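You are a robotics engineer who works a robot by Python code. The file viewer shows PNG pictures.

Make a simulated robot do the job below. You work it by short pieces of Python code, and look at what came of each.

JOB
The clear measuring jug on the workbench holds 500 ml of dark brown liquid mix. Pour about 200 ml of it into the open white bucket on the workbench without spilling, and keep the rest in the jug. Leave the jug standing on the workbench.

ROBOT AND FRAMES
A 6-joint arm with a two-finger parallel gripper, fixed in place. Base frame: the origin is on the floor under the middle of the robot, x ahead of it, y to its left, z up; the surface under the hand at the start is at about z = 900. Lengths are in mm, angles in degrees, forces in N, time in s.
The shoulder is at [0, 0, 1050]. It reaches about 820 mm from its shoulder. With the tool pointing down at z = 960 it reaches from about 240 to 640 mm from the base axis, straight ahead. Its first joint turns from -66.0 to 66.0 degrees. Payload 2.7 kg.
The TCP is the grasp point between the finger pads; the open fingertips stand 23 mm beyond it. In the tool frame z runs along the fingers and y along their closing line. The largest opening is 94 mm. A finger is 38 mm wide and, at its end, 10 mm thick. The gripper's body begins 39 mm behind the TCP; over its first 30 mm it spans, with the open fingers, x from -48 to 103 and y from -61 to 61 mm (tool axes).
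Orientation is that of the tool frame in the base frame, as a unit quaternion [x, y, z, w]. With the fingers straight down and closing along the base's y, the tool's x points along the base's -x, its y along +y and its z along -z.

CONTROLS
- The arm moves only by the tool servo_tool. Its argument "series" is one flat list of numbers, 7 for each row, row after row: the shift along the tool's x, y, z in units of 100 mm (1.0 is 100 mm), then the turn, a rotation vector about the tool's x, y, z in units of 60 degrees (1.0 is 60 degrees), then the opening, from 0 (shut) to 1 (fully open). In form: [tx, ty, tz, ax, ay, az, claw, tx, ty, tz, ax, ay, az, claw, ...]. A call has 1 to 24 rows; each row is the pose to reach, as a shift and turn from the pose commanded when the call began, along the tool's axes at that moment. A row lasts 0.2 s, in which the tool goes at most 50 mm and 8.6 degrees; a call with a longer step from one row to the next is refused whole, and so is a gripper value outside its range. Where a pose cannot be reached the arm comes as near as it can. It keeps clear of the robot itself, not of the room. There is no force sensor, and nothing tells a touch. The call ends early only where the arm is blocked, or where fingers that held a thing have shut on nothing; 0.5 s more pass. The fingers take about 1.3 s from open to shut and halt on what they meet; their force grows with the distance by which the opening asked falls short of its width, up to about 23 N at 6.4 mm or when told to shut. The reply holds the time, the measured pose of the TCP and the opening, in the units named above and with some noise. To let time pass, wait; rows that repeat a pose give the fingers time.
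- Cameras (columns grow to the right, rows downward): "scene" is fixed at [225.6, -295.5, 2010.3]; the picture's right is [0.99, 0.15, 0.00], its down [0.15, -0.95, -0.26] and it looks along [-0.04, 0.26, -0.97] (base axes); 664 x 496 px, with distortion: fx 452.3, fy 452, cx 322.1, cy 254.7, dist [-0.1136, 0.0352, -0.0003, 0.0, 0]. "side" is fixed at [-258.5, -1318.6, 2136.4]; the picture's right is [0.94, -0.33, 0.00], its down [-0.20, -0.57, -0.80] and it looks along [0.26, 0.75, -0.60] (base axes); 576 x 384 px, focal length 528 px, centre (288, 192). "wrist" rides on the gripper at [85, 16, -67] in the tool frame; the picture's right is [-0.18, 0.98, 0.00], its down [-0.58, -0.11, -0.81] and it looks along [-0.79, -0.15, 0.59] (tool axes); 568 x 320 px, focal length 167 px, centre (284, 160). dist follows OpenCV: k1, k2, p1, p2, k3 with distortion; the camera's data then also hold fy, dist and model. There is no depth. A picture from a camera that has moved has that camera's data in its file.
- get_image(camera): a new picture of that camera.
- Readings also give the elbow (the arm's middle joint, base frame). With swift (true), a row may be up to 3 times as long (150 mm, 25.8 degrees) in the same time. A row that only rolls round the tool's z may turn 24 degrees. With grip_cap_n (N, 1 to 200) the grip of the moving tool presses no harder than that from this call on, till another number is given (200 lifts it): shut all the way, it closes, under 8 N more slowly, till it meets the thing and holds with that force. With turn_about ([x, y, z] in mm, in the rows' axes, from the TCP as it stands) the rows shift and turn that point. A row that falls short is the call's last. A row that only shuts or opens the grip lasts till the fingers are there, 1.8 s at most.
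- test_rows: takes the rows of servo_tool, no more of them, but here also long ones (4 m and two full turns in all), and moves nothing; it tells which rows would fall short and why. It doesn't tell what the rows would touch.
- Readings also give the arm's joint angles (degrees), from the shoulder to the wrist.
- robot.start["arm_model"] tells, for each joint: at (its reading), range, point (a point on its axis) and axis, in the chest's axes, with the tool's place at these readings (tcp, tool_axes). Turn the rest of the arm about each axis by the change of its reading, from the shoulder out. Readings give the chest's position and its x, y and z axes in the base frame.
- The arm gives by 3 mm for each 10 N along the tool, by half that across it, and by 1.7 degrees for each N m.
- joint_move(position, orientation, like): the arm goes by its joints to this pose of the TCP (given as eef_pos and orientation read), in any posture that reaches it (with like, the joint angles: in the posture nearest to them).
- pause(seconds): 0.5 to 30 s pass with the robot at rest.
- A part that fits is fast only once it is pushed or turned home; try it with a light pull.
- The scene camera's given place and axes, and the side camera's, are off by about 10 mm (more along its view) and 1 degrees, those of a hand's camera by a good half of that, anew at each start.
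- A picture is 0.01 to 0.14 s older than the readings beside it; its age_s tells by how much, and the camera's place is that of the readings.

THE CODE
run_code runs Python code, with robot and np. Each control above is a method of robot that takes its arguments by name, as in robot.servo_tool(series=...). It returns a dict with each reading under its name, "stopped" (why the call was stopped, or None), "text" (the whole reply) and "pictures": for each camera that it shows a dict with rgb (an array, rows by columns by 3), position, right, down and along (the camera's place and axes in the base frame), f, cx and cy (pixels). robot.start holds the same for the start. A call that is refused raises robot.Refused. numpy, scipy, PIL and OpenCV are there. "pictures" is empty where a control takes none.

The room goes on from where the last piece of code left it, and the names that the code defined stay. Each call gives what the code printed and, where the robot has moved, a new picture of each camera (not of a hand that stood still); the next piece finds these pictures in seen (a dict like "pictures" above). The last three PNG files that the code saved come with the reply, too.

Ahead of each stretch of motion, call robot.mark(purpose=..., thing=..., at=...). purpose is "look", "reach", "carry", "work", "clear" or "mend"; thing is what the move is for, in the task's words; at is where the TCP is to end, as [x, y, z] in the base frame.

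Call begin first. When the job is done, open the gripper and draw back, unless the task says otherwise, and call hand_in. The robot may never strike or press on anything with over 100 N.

Request:
begin()

```text
The code runs in /workdir/runs/start0.
t: 0.0
eef_pos: [350.4, 72.6, 1293.8]
orientation: [0.0, 1.0, 0.001, 0.0]
opening: 94.0
joint angles: [-19.4, 3.8, 0.0, 73.2, 0.0, 102.9, 19.4]
elbow: [47.2, 14.8, 1369.0]
chest position: [-0.4, 0.3, 1050.0]
chest axes: [[1.0, 0.0, 0.0], [0.0, 1.0, 0.0], [0.0, 0.0, 1.0]]
at 0 s; pictures: scene, wrist, side
```

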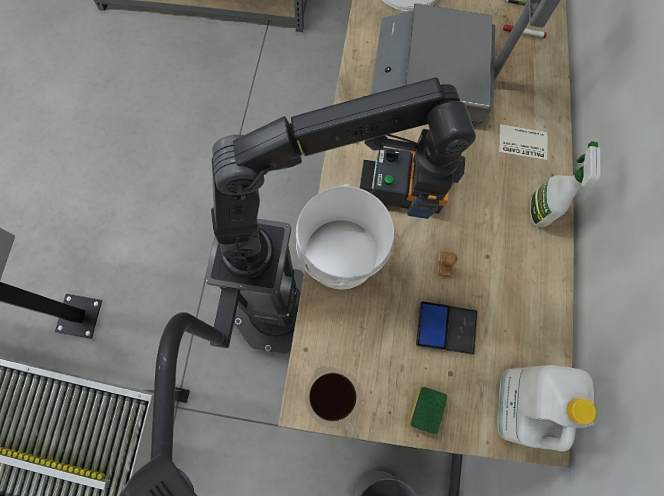

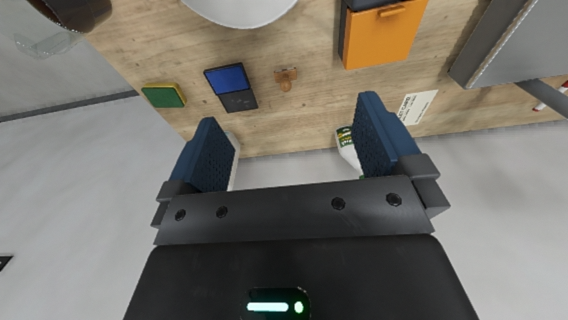

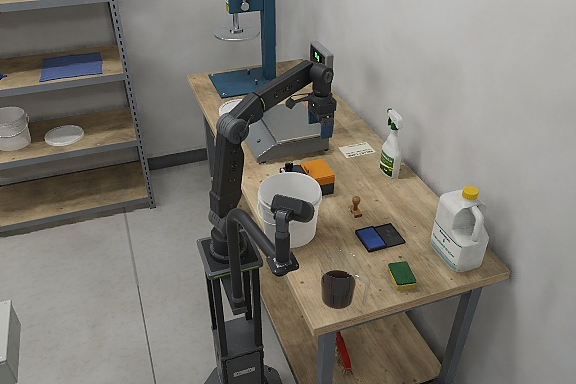

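```python
from PIL import Image
import cv2
s=robot.start
print(s.keys())
for k,v in s.items():
    if k!='pictures': print(k,v)
for k,p in s['pictures'].items():
    print(k,{a:b for a,b in p.items() if a!='rgb'})
def crop(p,box,z,name):
    im=Image.fromarray(p['rgb']).crop(box)
    im=im.resize((im.width*z,im.height*z),Image.BICUBIC); im.save(name)
P=s['pictures']
crop(P['scene'],(290,355,380,455),10,'a.png')
crop(P['side'],(305,255,385,320),12,'b.png')
crop(P['wrist'],(0,0,150,100),7,'c.png')
```

```text
dict_keys(['stopped', 'text', 't', 'eef_pos', 'orientation', 'opening', 'joint angles', 'elbow', 'chest position', 'chest axes', 'pictures', 'arm_model'])
stopped None
text t: 0.0
eef_pos: [350.4, 72.6, 1293.8]
orientation: [0.0, 1.0, 0.001, 0.0]
opening: 94.0
joint angles: [-19.4, 3.8, 0.0, 73.2, 0.0, 102.9, 19.4]
elbow: [47.2, 14.8, 1369.0]
chest position: [-0.4, 0.3, 1050.0]
chest axes: [[1.0, 0.0, 0.0], [0.0, 1.0, 0.0], [0.0, 0.0, 1.0]]
t 0.0
eef_pos [350.4, 72.6, 1293.8]
orientation [0.0, 1.0, 0.001, 0.0]
opening 94.0
joint angles [-19.4, 3.8, 0.0, 73.2, 0.0, 102.9, 19.4]
elbow [47.2, 14.8, 1369.0]
chest position [-0.4, 0.3, 1050.0]
chest axes [[1.0, 0.0, 0.0], [0.0, 1.0, 0.0], [0.0, 0.0, 1.0]]
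arm_model {'at': [-19.38, 3.84, 0.0, 73.23, 0.02, 102.9, 19.39], 'range': [[-64.0, 64.0], [-84.0, 118.0], [0.0, 0.0], [2.0, 147.0], [-164.0, 164.0], [-115.0, 115.0], [-172.0, 172.0]], 'point': [[0.0, 0.0, -117.0], [0.0, 0.0, 0.0], [6.1, 2.1, 95.8], [46.8, 16.5, 317.4], [135.0, 47.5, 367.8], [351.2, 72.0, 416.5], [351.2, 72.0, 351.5]], 'axis': [[0.0, 0.0, -1.0], [-0.3318, 0.9434, 0.0], [0.0, 0.0, 0.0], [-0.3318, 0.9434, 0.0], [0.9194, 0.3234, 0.2237], [-0.3319, 0.9433, 0.0004], [0.0004, 0.0005, -1.0]], 'slides': [False, False, False, False, False, False, False], 'tcp': [351.3, 72.1, 244.5], 'tool_axes': [[-1.0, 0.0001, -0.0004], [0.0001, 1.0, 0.0005], [0.0004, 0.0005, -1.0]]}
scene {'position': array([ 225.6, -295.5, 2010.3]), 'right': array([0.9882, 0.1535, 0.    ]), 'down': array([ 0.1481, -0.9537, -0.2619]), 'along': array([-0.0402,  0.2588, -0.9651]), 'f': 452.3, 'cx': 322.1, 'cy': 254.7, 'fy': 452.0, 'dist': array([-0.1136,  0.0352, -0.0003,  0.    ,  0.    ]), 'model': 'radial', 'age_s': 0.063}
wrist {'position': array([ 268.2,   88. , 1361.7]), 'right': array([1.839e-01, 9.830e-01, 2.000e-04]), 'down': array([ 0.5801, -0.1087,  0.8073]), 'along': array([ 0.7935, -0.1484, -0.5902]), 'f': 167.2, 'cx': 284.0, 'cy': 160.0, 'age_s': 0.019}
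side {'position': array([ -258.5, -1318.6,  2136.4]), 'right': array([ 0.9442, -0.3294,  0.    ]), 'down': array([-0.1982, -0.5681, -0.7987]), 'along': array([ 0.2631,  0.7541, -0.6017]), 'f': 527.5, 'cx': 288.0, 'cy': 192.0, 'age_s': 0.077}
at 0 s; pictures: a.png, b.png, c.png
```

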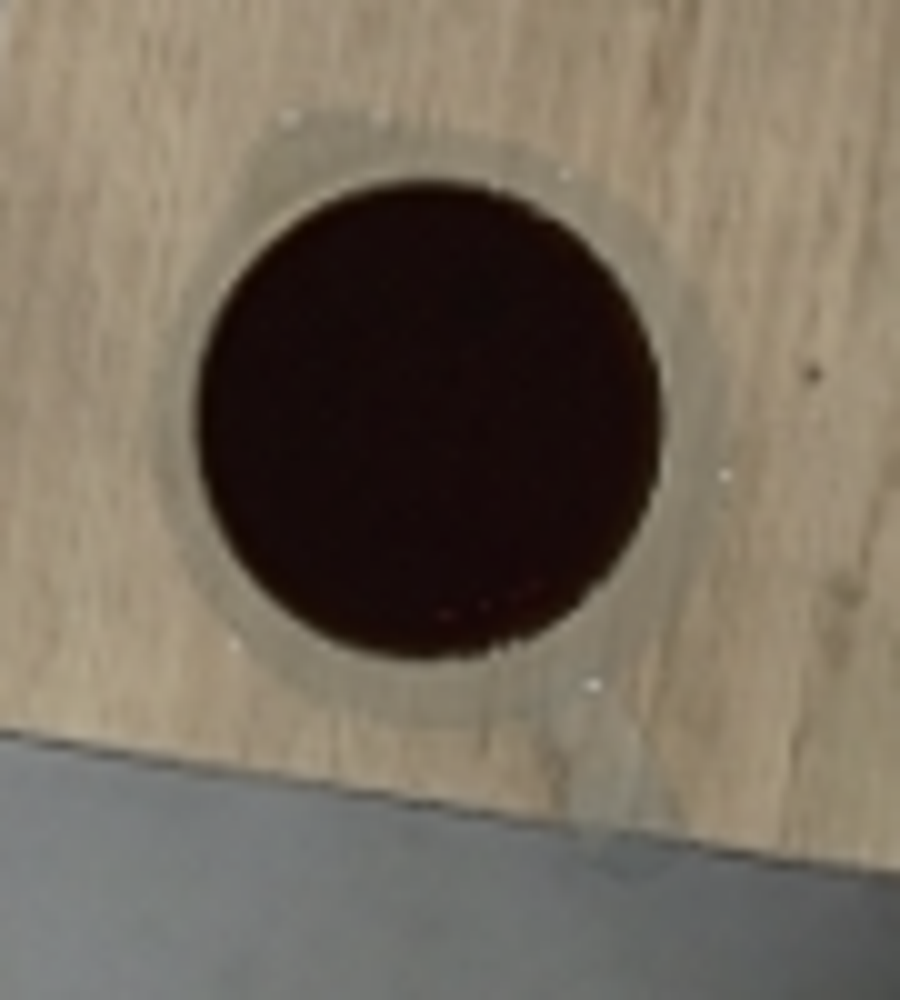

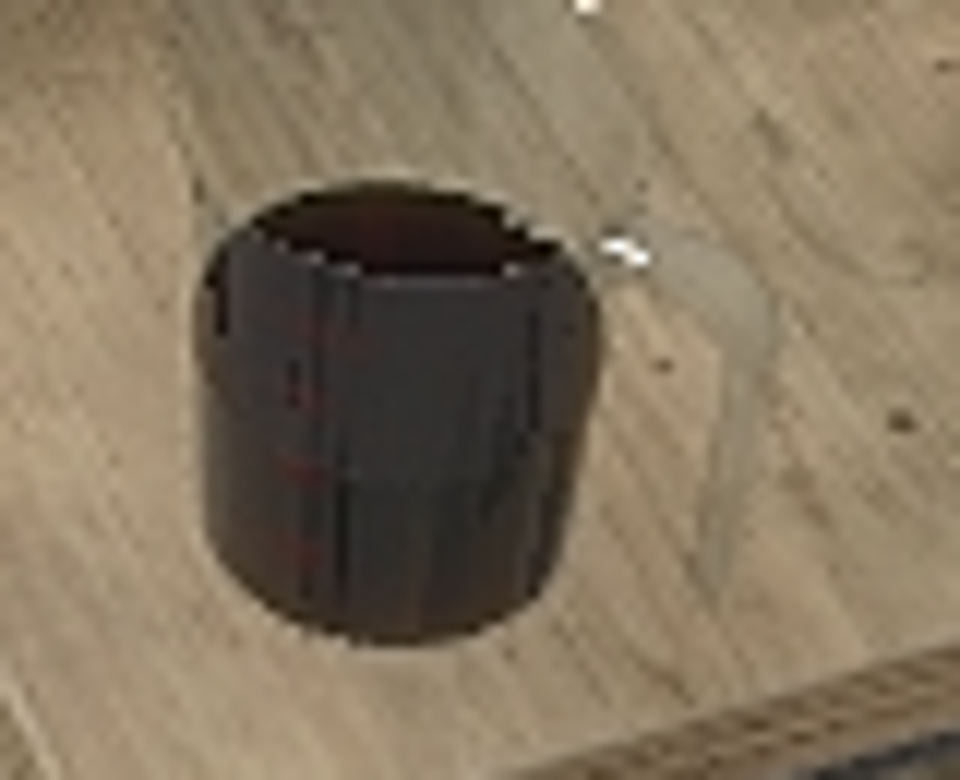

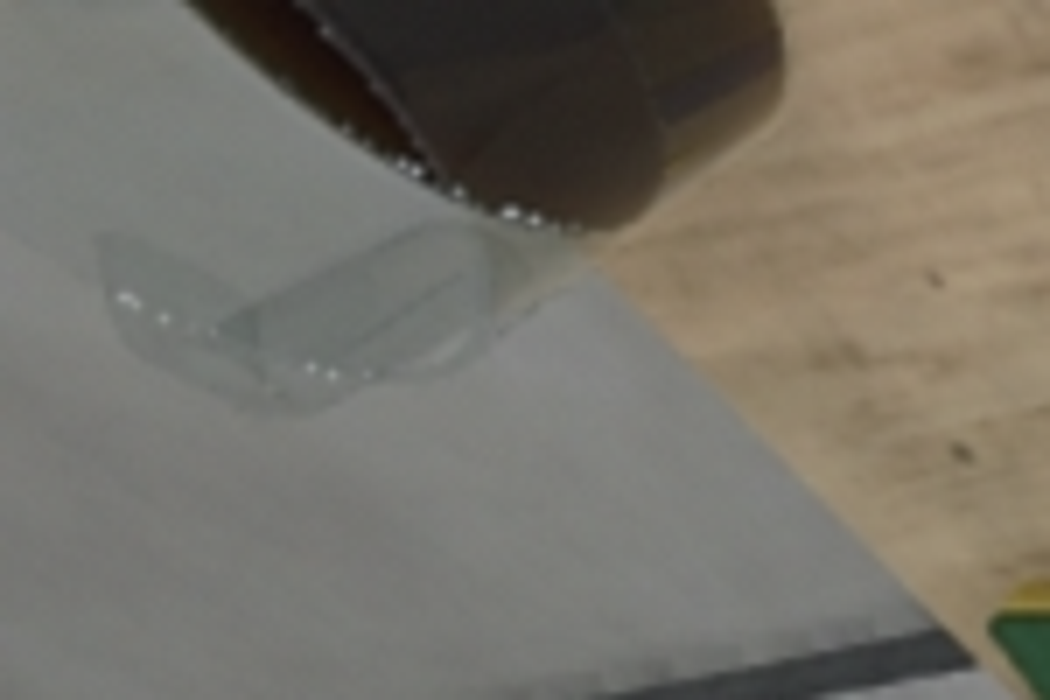

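```python
from scipy.spatial.transform import Rotation as Rot
def avg(cam,n=10):
    ims=[]
    for i in range(n):
        r=robot.get_image(camera=cam); p=r['pictures'][cam]; ims.append(p['rgb'].astype(float))
    p=dict(p); p['f64']=np.mean(ims,0); p['rgb']=np.clip(p['f64']+.5,0,255).astype(np.uint8); p['std']=np.std(ims,0).mean()
    return p
def proj(p,X):
    X=np.atleast_2d(np.array(X,float))-p['position']
    x=X@p['right']; y=X@p['down']; z=X@p['along']
    x=x/z;y=y/z
    if 'dist' in p:
        k1,k2,p1,p2,k3=p['dist']; r2=x*x+y*y; d=1+k1*r2+k2*r2*r2
        x,y=x*d+2*p1*x*y+p2*(r2+2*x*x), y*d+p1*(r2+2*y*y)+2*p2*x*y
    return np.c_[p['f']*x+p['cx'],p.get('fy',p['f'])*y+p['cy']]
def ray(p,u,v):
    if 'dist' in p:
        K=np.array([[p['f'],0,p['cx']],[0,p['fy'],p['cy']],[0,0,1]])
        x,y=cv2.undistortPoints(np.array([[[u,v]]],float),K,p['dist'])[0,0]
    else: x,y=(u-p['cx'])/p['f'],(v-p['cy'])/p['f']
    d=x*p['right']+y*p['down']+p['along']; return d/np.linalg.norm(d)
def onz(p,u,v,z):
    d=ray(p,u,v); return p['position']+d*(z-p['position'][2])/d[2]
def tri(*obs):
    A=np.zeros((3,3));b=np.zeros(3)
    for p,u,v in obs:
        d=ray(p,u,v);M=np.eye(3)-np.outer(d,d);A+=M;b+=M@p['position']
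    X=np.linalg.solve(A,b)
    return X.round(1),[ (proj(p,X)[0]-[u,v]).round(1) for p,u,v in obs]
def crop(p,box,z,name,gain=1,pts=None,grid=10):
    a=p.get('f64',p['rgb'].astype(float))[box[1]:box[3],box[0]:box[2]]
    if gain!=1:
        m=np.median(a.reshape(-1,3),0); a=(a-m)*gain+128
    a=cv2.resize(a,None,fx=z,fy=z,interpolation=cv2.INTER_CUBIC)
    a=np.ascontiguousarray(np.clip(a,0,255).astype(np.uint8))
    if grid:
      for u in range((box[0]//grid+1)*grid,box[2],grid):
        x=int((u-box[0]+.5)*z); cv2.line(a,(x,0),(x,8),(255,255,0),1); cv2.putText(a,str(u),(x-12,20),0,.4,(255,255,0))
      for v in range((box[1]//grid+1)*grid,box[3],grid):
        y=int((v-box[1]+.5)*z); cv2.line(a,(0,y),(8,y),(255,255,0),1); cv2.putText(a,str(v),(10,y+4),0,.4,(255,255,0))
    if pts is not None:
        for u,v in pts:
            if abs(u)<5000 and abs(v)<5000: cv2.circle(a,(int((u-box[0]+.5)*z),int((v-box[1]+.5)*z)),1,(0,255,0),-1)
    Image.fromarray(a).save(name)
S0=avg('scene');D0=avg('side');W0=avg('wrist')
print(S0['std'],D0['std'],W0['std'])
crop(S0,(290,355,380,455),10,'a.png',2.5)
crop(D0,(305,235,385,320),11,'b.png',2.5)
crop(W0,(0,0,150,100),7,'c.png',2.5)
print(robot.get_image(camera='scene')['t'])
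```

```text
0.7062445779642962 0.7056457811667979 7.7849623572913025
Traceback (most recent call last):
  File "code2", line 51, in <module>
    print(robot.get_image(camera='scene')['t'])
          ~~~~~~~~~~~~~~~~~~~~~~~~~~~~~~~^^^^^
KeyError: 't'
at 0 s; pictures: a.png, b.png, c.png
```

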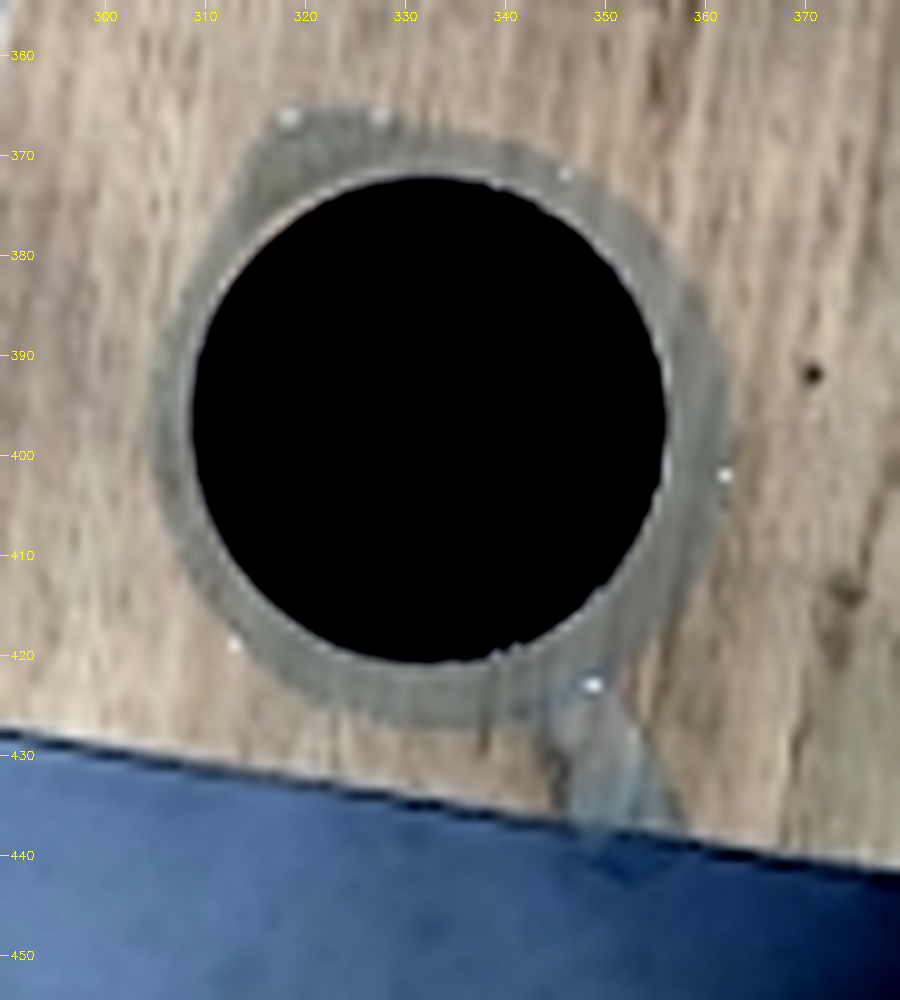

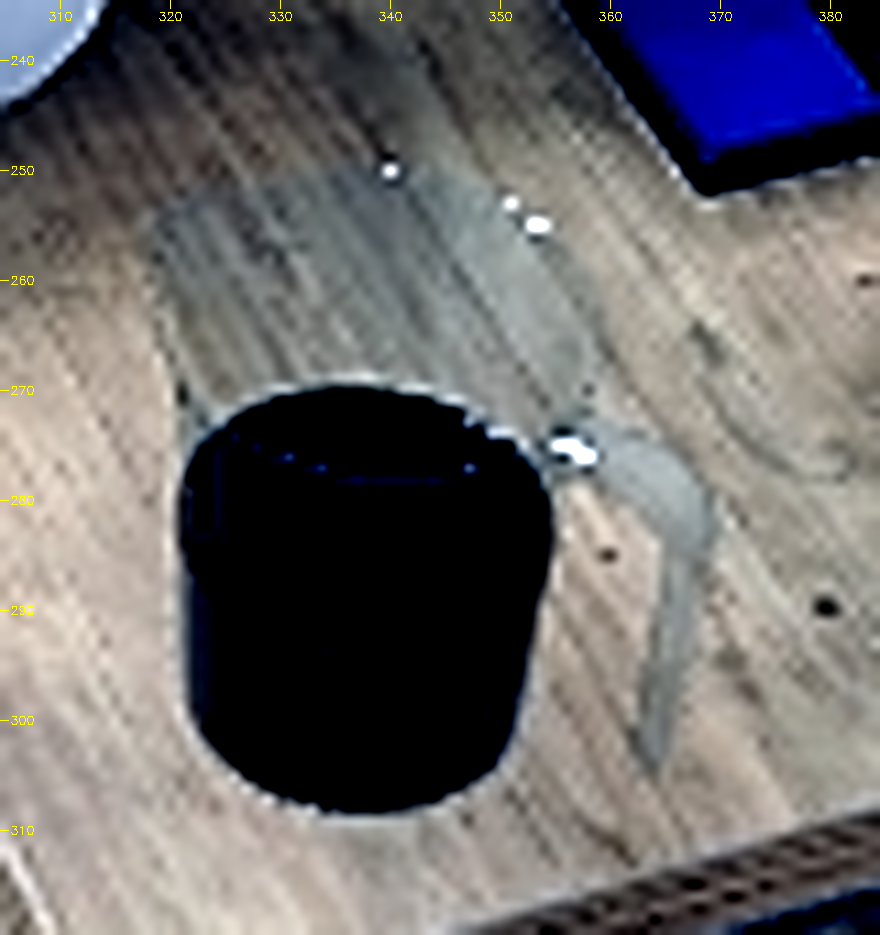

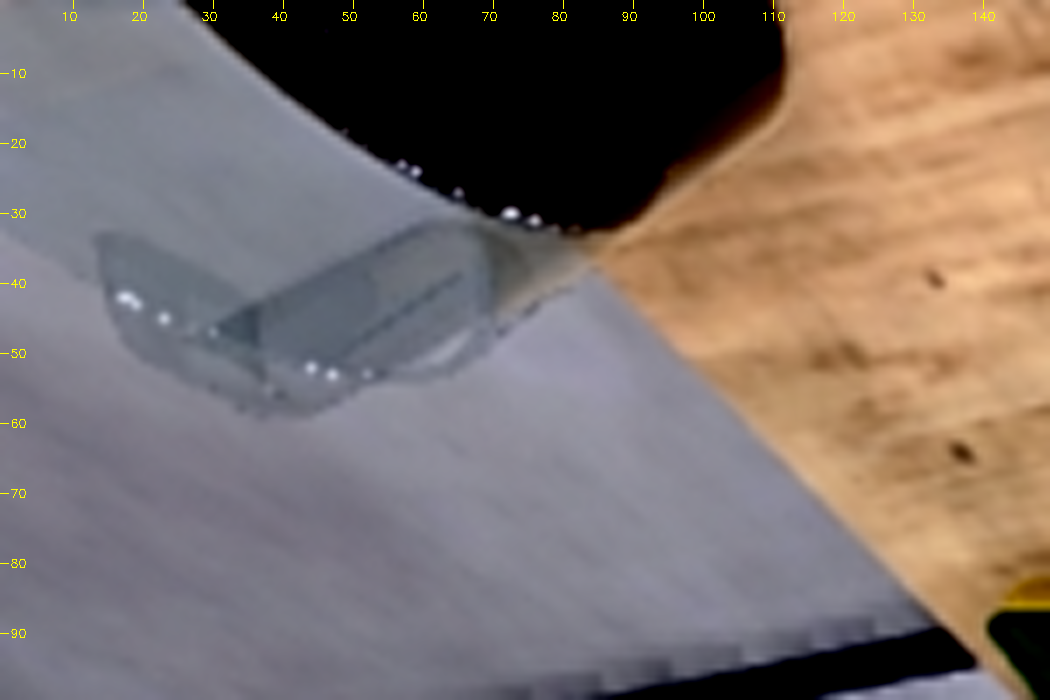

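```python
crop(S0,(270,130,610,490),3,'a.png',grid=20)
crop(D0,(230,110,520,350),4,'b.png',grid=20)
crop(W0,(0,0,568,200),3,'c.png',grid=20)
print(W0['position'],W0['right'],W0['down'],W0['along'])
```

```text
[ 268.2   88.  1361.7] [1.839e-01 9.830e-01 2.000e-04] [ 0.5801 -0.1087  0.8073] [ 0.7935 -0.1484 -0.5902]
at 0 s; pictures: a.png, b.png, c.png
```

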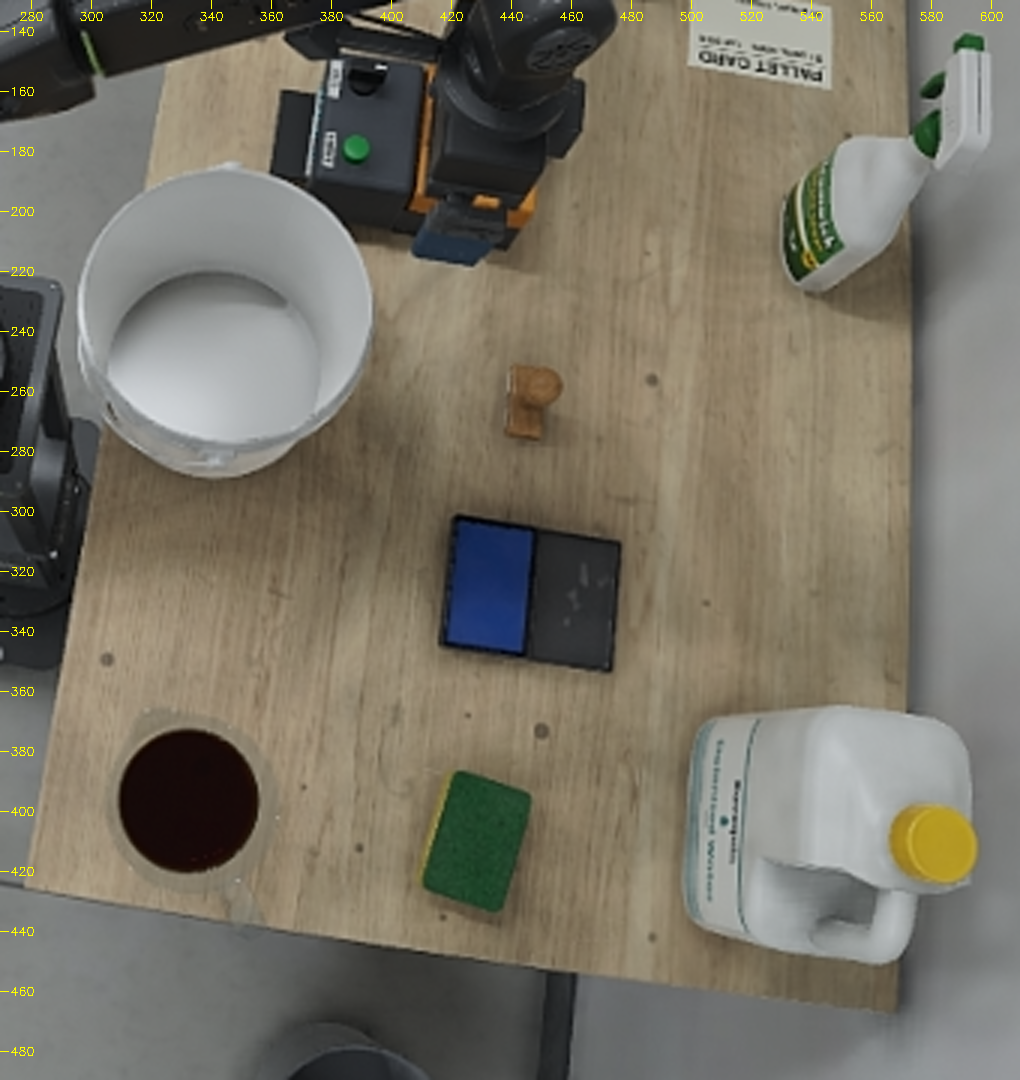

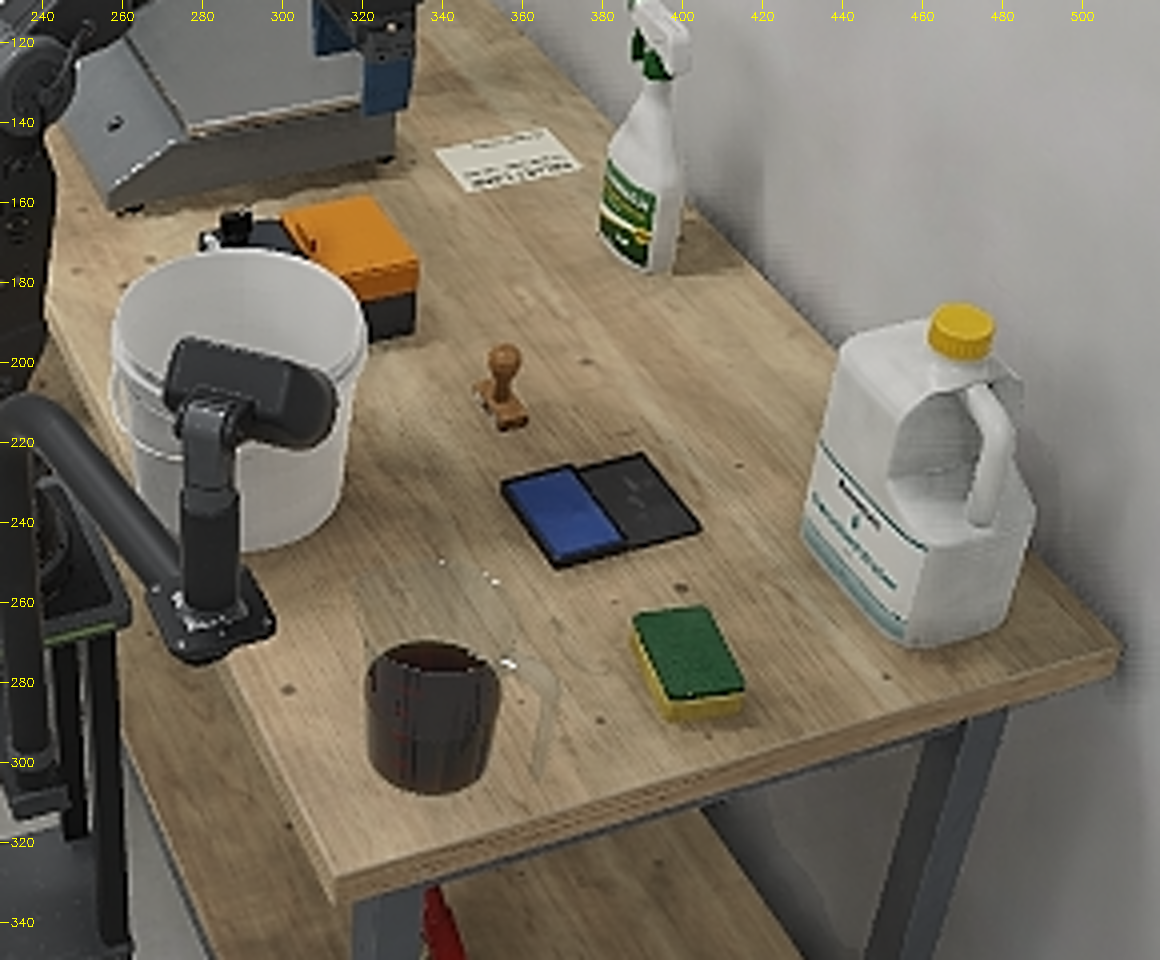

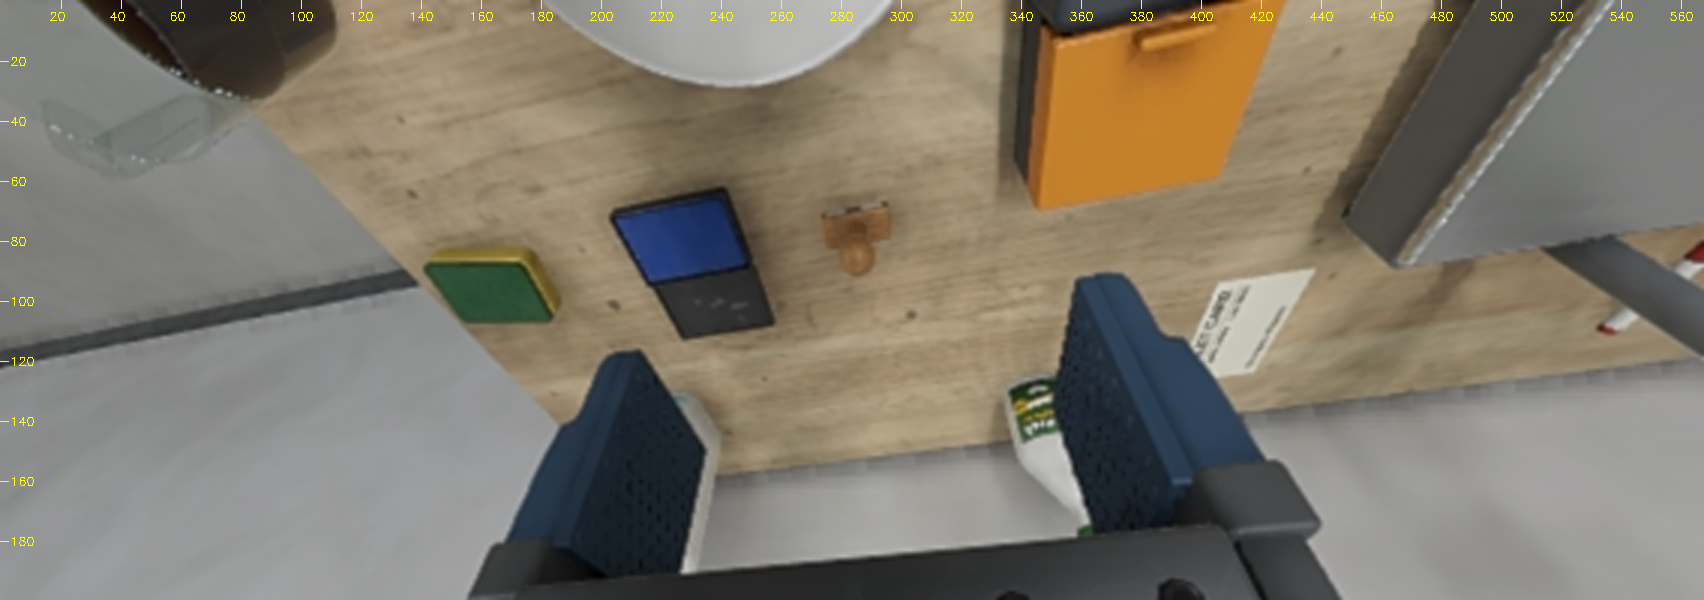

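```python
def blob(p,u,v,r=3):
    g=p.get('f64',p['rgb'].astype(float)).mean(2)
    for it in range(3):
        ui,vi=int(round(u)),int(round(v))
        w=g[vi-r:vi+r+1,ui-r:ui+r+1]
        bg=np.median(np.r_[w[0],w[-1],w[:,0],w[:,-1]])
        d=bg-w; d=np.clip(d-0.3*d.max(),0,None)
        yy,xx=np.mgrid[-r:r+1,-r:r+1]
        u,v=ui+(d*xx).sum()/d.sum(),vi+(d*yy).sum()/d.sum()
    return round(u,2),round(v,2)
L={'K1':[(487,256.3),(375.8,199.8),(303.3,104.5)],
'K2':[(450,373.3),(399.7,256.5),(204.3,101.3)],
'K3':[(389.3,412.3),(379.5,289.6),(137,64.3)],
'K4':[(370.7,392),(359.8,285),(133,39.3)],
'K5':[(305.3,349.5),(301.5,282),None],
'K6':[(487,442),(451,278.7),(184.3,131.3)],
'K7':[(505,330.5),(414.3,225.8),(254.5,126)]}
cams=[S0,D0,W0]
for k in L:
    L[k]=[blob(c,*o) if o else None for c,o in zip(cams,L[k])]
    print(k,L[k],tri(*[(c,*o) for c,o in zip(cams,L[k]) if o]),[onz(c,*o,900).round(0)[:2] for c,o in zip(cams,L[k]) if o])
crop(S0,(395,110,560,230),6,'a.png')
crop(D0,(290,85,390,165),10,'b.png')
crop(W0,(330,0,480,140),7,'c.png')
R0=Rot.from_quat(s['orientation']).as_matrix();p0=np.array(s['eef_pos'])
for x in(-19,19):
  for y in (-57,-47,47,57):
    X=p0+R0@[x,y,23]; print(x,y,proj(S0,X).round(1),proj(D0,X).round(1),proj(W0,X).round(1))
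```

```text
K1 [(np.float64(487.02), np.float64(256.26)), (np.float64(376.2), np.float64(200.0)), (np.float64(303.26), np.float64(104.6))] (array([600.9,  80.2, 890.3]), [array([-0.7, -5.2]), array([ 2.9, -0.1]), array([-2.8, -2. ])]) [array([600.,  63.]), array([583.,  72.]), array([603.,  88.])]
K2 [(np.float64(450.0), np.float64(373.26)), (np.float64(399.89), np.float64(256.54)), (np.float64(204.29), np.float64(101.26))] (array([ 531.5, -230.4,  890.7]), [array([ 0.2, -5.3]), array([3.1, 0.8]), array([-3.1, -1.6])]) [array([ 530., -244.]), array([ 518., -232.]), array([ 533., -218.])]
K3 [(np.float64(389.36), np.float64(412.23)), (np.float64(379.55), np.float64(289.76)), (np.float64(136.91), np.float64(64.25))] (array([ 396.1, -343.6,  891. ]), [array([ 0.3, -4.8]), array([3. , 1.3]), array([-4.1, -1.9])]) [array([ 395., -354.]), array([ 385., -343.]), array([ 400., -329.])]
K4 [(np.float64(370.73), np.float64(392.02)), (np.float64(359.8), np.float64(285.0)), (np.float64(132.99), np.float64(39.37))] (array([ 346.3, -303.8,  889.4]), [array([ 0.5, -4.5]), array([2.8, 1.4]), array([-4.5, -2.4])]) [array([ 345., -314.]), array([ 335., -304.]), array([ 350., -289.])]
K5 [(np.float64(305.35), np.float64(349.41)), (np.float64(301.62), np.float64(282.04)), None] (array([ 170.7, -236.4,  902. ]), [array([-1.9, -1.3]), array([1.8, 0.2])]) [array([ 176., -239.]), array([ 166., -232.])]
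K6 [(np.float64(487.08), np.float64(442.02)), (np.float64(451.49), np.float64(278.56)), (np.float64(184.8), np.float64(135.55))] (array([ 637.2, -378.4,  902.5]), [array([ 2.2, -5. ]), array([ 4.1, -0.9]), array([-4. , -3.5])]) [array([ 634., -391.]), array([ 624., -376.]), array([ 659., -378.])]
K7 [(np.float64(505.01), np.float64(330.62)), (np.float64(414.42), np.float64(226.0)), (np.float64(254.33), np.float64(125.83))] (array([ 659.5, -106.2,  891.7]), [array([-0.4, -5.6]), array([3. , 0.2]), array([-2.6, -1.4])]) [array([ 658., -121.]), array([ 644., -110.]), array([661., -96.])]
-19 -57 [[430.2 208.2]] [[335.8 132.5]] [[223.3 152. ]]
-19 -47 [[430.7 203. ]] [[334.6 131. ]] [[234.2 150.7]]
-19 47 [[434.9 155.6]] [[323.5 117.4]] [[348.3 136.7]]
-19 57 [[435.3 150.7]] [[322.4 116.1]] [[361.9 135. ]]
19 -57 [[408.8 205. ]] [[324.8 134.5]] [[197.2 117.8]]
19 -47 [[409.4 199.8]] [[323.6 133. ]] [[210.5 115.6]]
19 47 [[414.3 152.5]] [[312.9 119.3]] [[356.1  92.3]]
19 57 [[414.8 147.7]] [[311.8 117.9]] [[374.1  89.5]]
at 0 s; pictures: a.png, b.png, c.png
```

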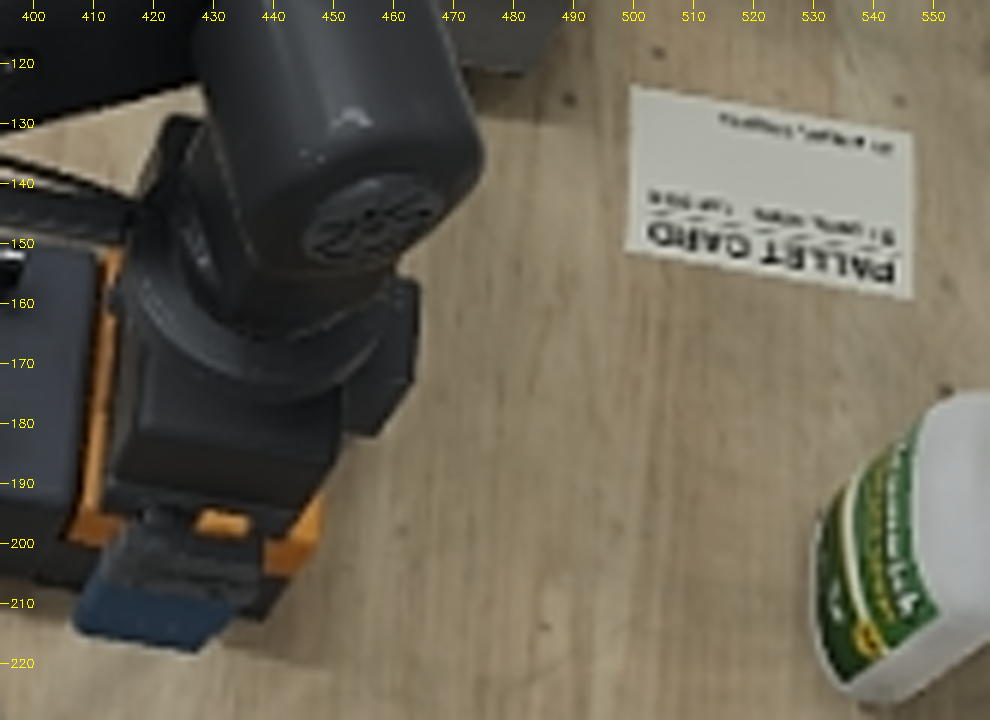

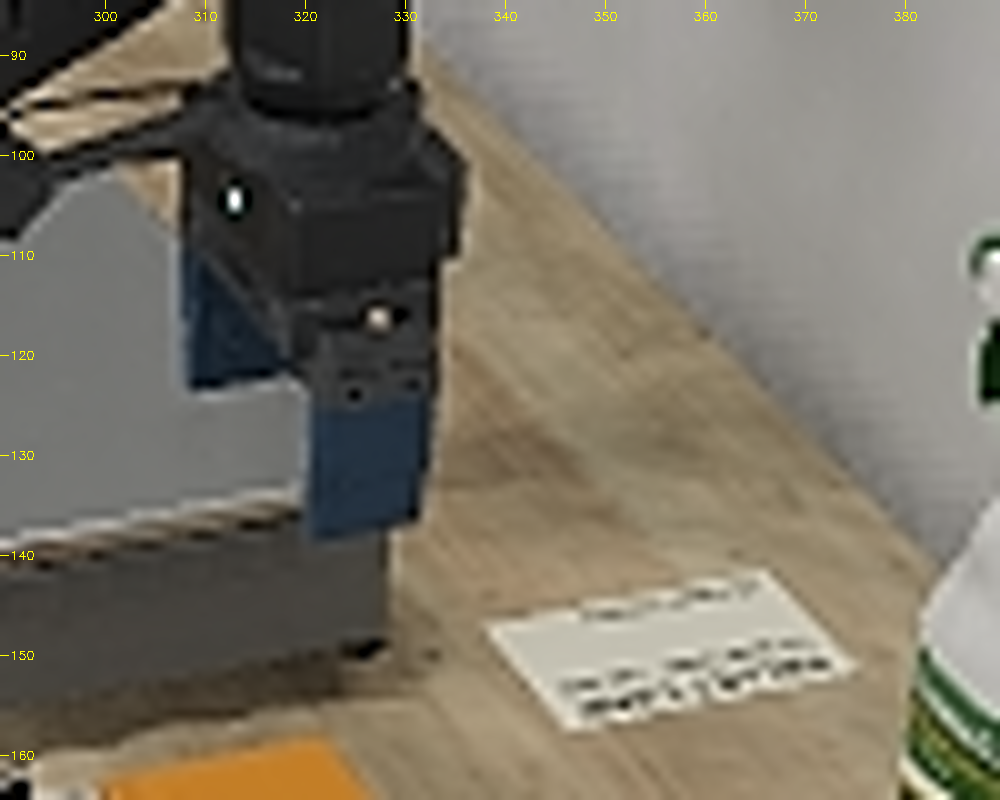

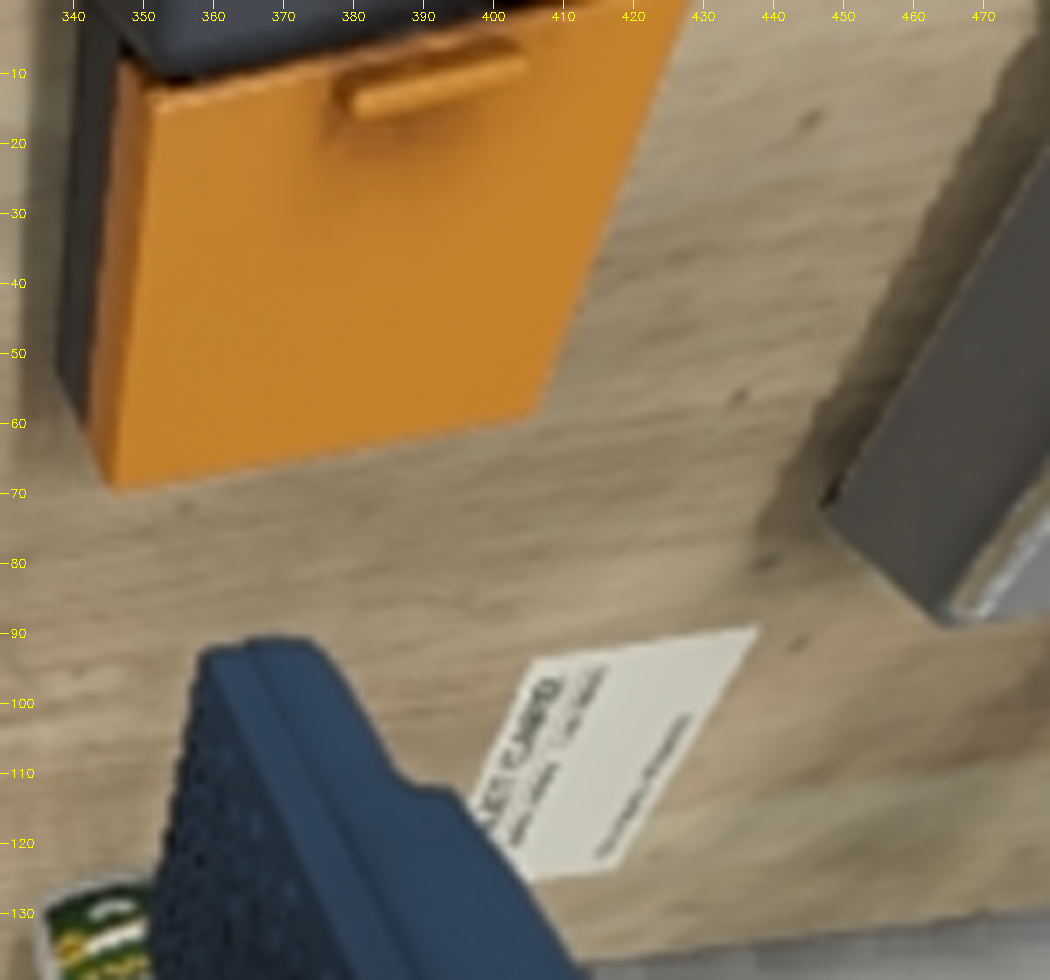

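```python
from scipy.optimize import least_squares
L['K6'][2]=blob(W0,184.3,131.3,2)
L['C1']=[(498.7,151.3),(346,157.6),(405.6,93.8)]
L['C2']=[(499.7,123.5),(338,146.7),(438.2,88.8)]
L['C3']=[(546.3,131.5),(365.6,141.3),(417.5,123.5)]
L['C4']=[(546.5,159.3),(375.2,151.4),None]
L['K8']=[blob(S0,489.5,126),blob(D0,332.8,150,2),blob(W0,439,80,2)]
L['K9']=[blob(S0,504,118.2),None,blob(W0,443.5,91.5,2)]
L['T1']=[(278,425.2),(312.5,329),None]
L['T2']=[(569,466.8),(509.5,271),None]
print(L['K6'],L['K8'],L['K9'])
def corr(p,d):
    q=dict(p); M=np.c_[p['right'],p['down'],p['along']]
    U,_,Vt=np.linalg.svd(M);M=U@Vt
    q['position']=p['position']+M@d[:3]
    M=M@Rot.from_rotvec(np.radians(d[3:6])).as_matrix()
    q['right'],q['down'],q['along']=M.T; return q
known=[(0,p0+R0@[19,-57,23],(406.8,214.5)),(0,p0+R0@[-19,-57,23],(427.5,218)),
(1,p0+R0@[19,-57,23],(320.5,138.5)),(1,p0+R0@[-19,-57,23],(331.5,136.5)),(1,p0+R0@[19,47,23],(308.5,123.3))]
keys=list(L)
def res(x):
    cs=[corr(c,x[6*i:6*i+6]) for i,c in enumerate(cams)]
    zt=x[18]; r=[]
    for j,k in enumerate(keys):
        X=[x[19+2*j],x[20+2*j],zt]
        for c,o in zip(cs,L[k]):
            if o: r+=list((proj(c,X)[0]-o)/(0.8 if k[0]=='T' else 0.35))
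    for i,X,o in known: r+=list((proj(cs[i],X)[0]-o)/0.7)
    r+=list(x[0:6]/[7,7,12,.7,.7,.7])+list(x[6:12]/[7,7,12,.7,.7,.7])+list(x[12:18]/[3,3,3,.5,.5,.5])+[(zt-900)/5]
    return np.array(r)
x0=np.r_[np.zeros(18),900,np.concatenate([onz(S0,*L[k][0],900)[:2] for k in keys])]
sol=least_squares(res,x0,loss='soft_l1');x=sol.x
np.set_printoptions(suppress=True,precision=2,linewidth=160)
print(x[:18].reshape(3,6),x[18]);print(sol.fun.round(1))
C=np.linalg.inv(sol.jac.T@sol.jac);print(np.sqrt(np.diag(C)))
dS,dD,dW=x[:18].reshape(3,6)
Sc,Dc,Wc=corr(S0,dS),corr(D0,dD),corr(W0,dW)
print(dict(zip(keys,x[19:].reshape(-1,2))))
```

```text
[(np.float64(487.08), np.float64(442.02)), (np.float64(451.49), np.float64(278.56)), (np.float64(184.41), np.float64(131.98))] [(np.float64(486.78), np.float64(124.59)), (np.float64(330.73), np.float64(150.58)), (np.float64(439.43), np.float64(79.67))] [(np.float64(504.34), np.float64(118.42)), None, (np.float64(443.67), np.float64(91.5))]
[[-2.2  -6.61  5.73  0.7   0.58 -0.4 ]
 [ 0.4  -2.13  0.61  0.38  0.4   0.43]
 [-1.64  1.44 -1.64 -0.08  0.35  0.13]] 896.9242247350683
[-0.1  0.  -0.4 -0.2 -0.2  0.5  0.1 -0.1 -0.2  0.2 -0.2  0.3 -0.3 -0.   0.1  0.2  0.2  0.1  0.1 -0.2 -0.   0.1 -0.1  0.1  0.2 -0.1 -0.2  0.3  0.8  0.1 -0.3
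  0.2 -0.  -2.2 -0.1  0.1 -0.2 -0.2 -0.   0.4 -0.3 -0.4  0.4 -0.3 -0.3 -0.1  0.2  0.2 -1.   0.9  0.2  0.4 -0.2 -0.1  0.2  0.3  0.1  0.2  0.2 -0.1 -0.2  0.3
  0.6  3.6  1.7 -1.1  0.6 -5.2 -0.4 -0.6 -0.4  0.3 -0.5  0.   0.6 -0.4 -0.6  0.1  0.7 -1.2 -0.8  0.1  0.3 -0.1  0.1 -0.2  0.  -0.3  0.1 -0.1 -0.3 -0.9  0.5
  1.   0.8 -0.6  0.1 -0.3  0.1  0.5  0.6  0.6 -0.5  0.5 -0.5 -0.2  0.7  0.3 -0.6]
[ 3.85  4.59  5.42  0.32  0.27  0.29  5.95  4.93 10.19  0.16  0.19  0.27  2.68  2.59  2.33  0.27  0.28  0.21  3.48  2.9   3.37  3.    3.05  2.96  3.29  2.76
  3.11  2.66  3.07  3.9   3.68  3.37  3.19  3.34  5.26  3.56  6.05  4.4   6.35  4.19  5.7   3.47  5.98  3.7   6.32  3.66  4.    5.52  4.48]
{'K1': array([608.69,  90.28]), 'K2': array([ 537.64, -219.22]), 'K3': array([ 402.48, -330.74]), 'K4': array([ 352.79, -290.95]), 'K5': array([ 182.87, -216.08]), 'K6': array([ 643.  , -366.36]), 'K7': array([667.  , -95.87]), 'C1': array([627.18, 404.22]), 'C2': array([627.97, 495.32]), 'C3': array([766.76, 495.93]), 'C4': array([767.33, 404.62]), 'K8': array([590.73, 480.38]), 'K9': array([640.62, 515.99]), 'T1': array([ 147.76, -400.56]), 'T2': array([ 846.21, -398.64])}
at 0 s; pictures: none, as the robot has not moved
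```

```python
from scipy.ndimage import map_coordinates
from scipy.spatial import ConvexHull
def edge_pts(p,c,rmin,rmax,angs,sign=1):
    g=p.get('f64',p['rgb'].astype(float)).mean(2);out=[]
    for a in np.radians(angs):
        rr=np.arange(rmin,rmax,0.1);u=c[0]+rr*np.cos(a);v=c[1]+rr*np.sin(a)
        pr=map_coordinates(g,[v,u],order=3,mode='nearest');d=sign*(pr[10:]-pr[:-10]);i=d.argmax()+5
        out.append((u[i],v[i]))
    return np.array(out)
eS=edge_pts(S0,(332,396.5),20,27,range(0,360,10))
eD=edge_pts(D0,(337.5,289),13,24,range(0,360,10))
eW=np.r_[edge_pts(W0,(80,2),25,40,range(0,130,8)),edge_pts(W0,(70,1),20,45,range(130,180,8))]
th=np.linspace(0,2*np.pi,120,endpoint=False)
def circ(x,y,z,r): return np.c_[x+r*np.cos(th),y+r*np.sin(th),z+0*th]
def hulld(P,e):
    h=ConvexHull(P).equations; return (e@h[:,:2].T+h[:,2]).max(1)
def resj(x):
    cx,cy,zb,zl,rb,rl=x; Pn=np.r_[circ(cx,cy,zb,rb),circ(cx,cy,zl,rl)]
    return np.r_[hulld(proj(Sc,Pn),eS),hulld(proj(Dc,Pn),eD),hulld(proj(Wc,Pn),eW)*.5]
sj=least_squares(resj,[260,-310,903,980,44,50],loss='soft_l1',f_scale=.3);print(sj.x,sj.fun.std())
cx,cy,zb,zl,rb,rl=sj.x;print('vol',np.pi*(zl-zb)*(rb*rb+rb*rl+rl*rl)/3e3)
rimS=[(305,392),(306,405),(313,419),(325,426.5),(335,427.5),(357,414),(362.3,402),(362,390),(357,379),(346,371.3)]
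rimD=[(340,249.6),(351,253),(353.5,255),(358.5,263),(347,277),(340,278),(334,277),(330.6,276)]
def resr(x):
    Pn=circ(cx+x[2],cy+x[3],x[0],x[1]);return np.r_[hulld(proj(Sc,Pn),np.array(rimS)),hulld(proj(Dc,Pn),np.array(rimD)),x[2:]*.3]
sr=least_squares(resr,[1040,58,0,0]);print(sr.x,sr.fun)
print('spout',tri((Sc,317.8,365.8),(Dc,317.5,254.5)))
print('handle root',tri((Sc,348,423.5),(Dc,356.3,275.3),(Wc,16,40)))
print('handle corner',tri((Sc,353.5,440),(Dc,367.5,281),(Wc,30,50)))
print('handle end',tri((Dc,363.7,303),(Wc,68,40)))
bS=[(296,235),(310,200),(346,185.5),(382,202),(393.8,232),(380,264),(345,278),(310,266)]
bD=[(257.5,191),(265,178),(290,171.5),(312,177),(321,190),(265,204)]
def resb(x):
    Pn=circ(*x);return np.r_[hulld(proj(Sc,Pn),np.array(bS)),hulld(proj(Dc,Pn),np.array(bD))]
sb=least_squares(resb,[240,20,1090,105]);print(sb.x,sb.fun)
Pn=np.r_[circ(cx,cy,zb,rb),circ(cx,cy,zl,rl),circ(cx,cy,*sr.x[:2]),circ(*sb.x)]
crop(Sc,(280,170,420,455),4,'a.png',pts=proj(Sc,Pn))
crop(Dc,(245,160,385,320),7,'b.png',pts=proj(Dc,Pn))
crop(Wc,(0,0,320,100),5,'c.png',pts=proj(Wc,Pn))
```

```text
[ 261.57 -313.35  899.33  964.95   46.83   52.04] 0.2688986710370519
vol 504.2376491037501
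[1043.63   59.52   -0.27    0.44] [ 0.09 -0.48  0.35  0.49  0.2  -0.63  0.1   0.49  0.77 -0.39 -0.08 -0.13 -0.39 -0.62 -0.17  0.05 -0.21 -0.19 -0.08  0.13]
spout (array([ 218.3, -254.5, 1040.6]), [array([-0.4, -0.2]), array([0.3, 0. ])])
handle root (array([ 294.8, -364.2, 1036.2]), [array([-2.2,  1.6]), array([ 0.4, -1.2]), array([4.2, 0.7])])
handle corner (array([ 314.6, -390.5, 1022.7]), [array([-0.5, -1. ]), array([-1. ,  0.9]), array([1.7, 3.3])])
handle end (array([ 316.4, -394. ,  938.1]), [array([ 1.4, -0.5]), array([-1.6, -2.6])])
[ 231.3    35.81 1078.62  106.78] [-0.3  -1.08  0.08  0.31  0.   -0.79 -0.67  1.12 -0.05  0.34  0.34  0.62  0.45  1.04]
at 0 s; pictures: a.png, b.png, c.png
```

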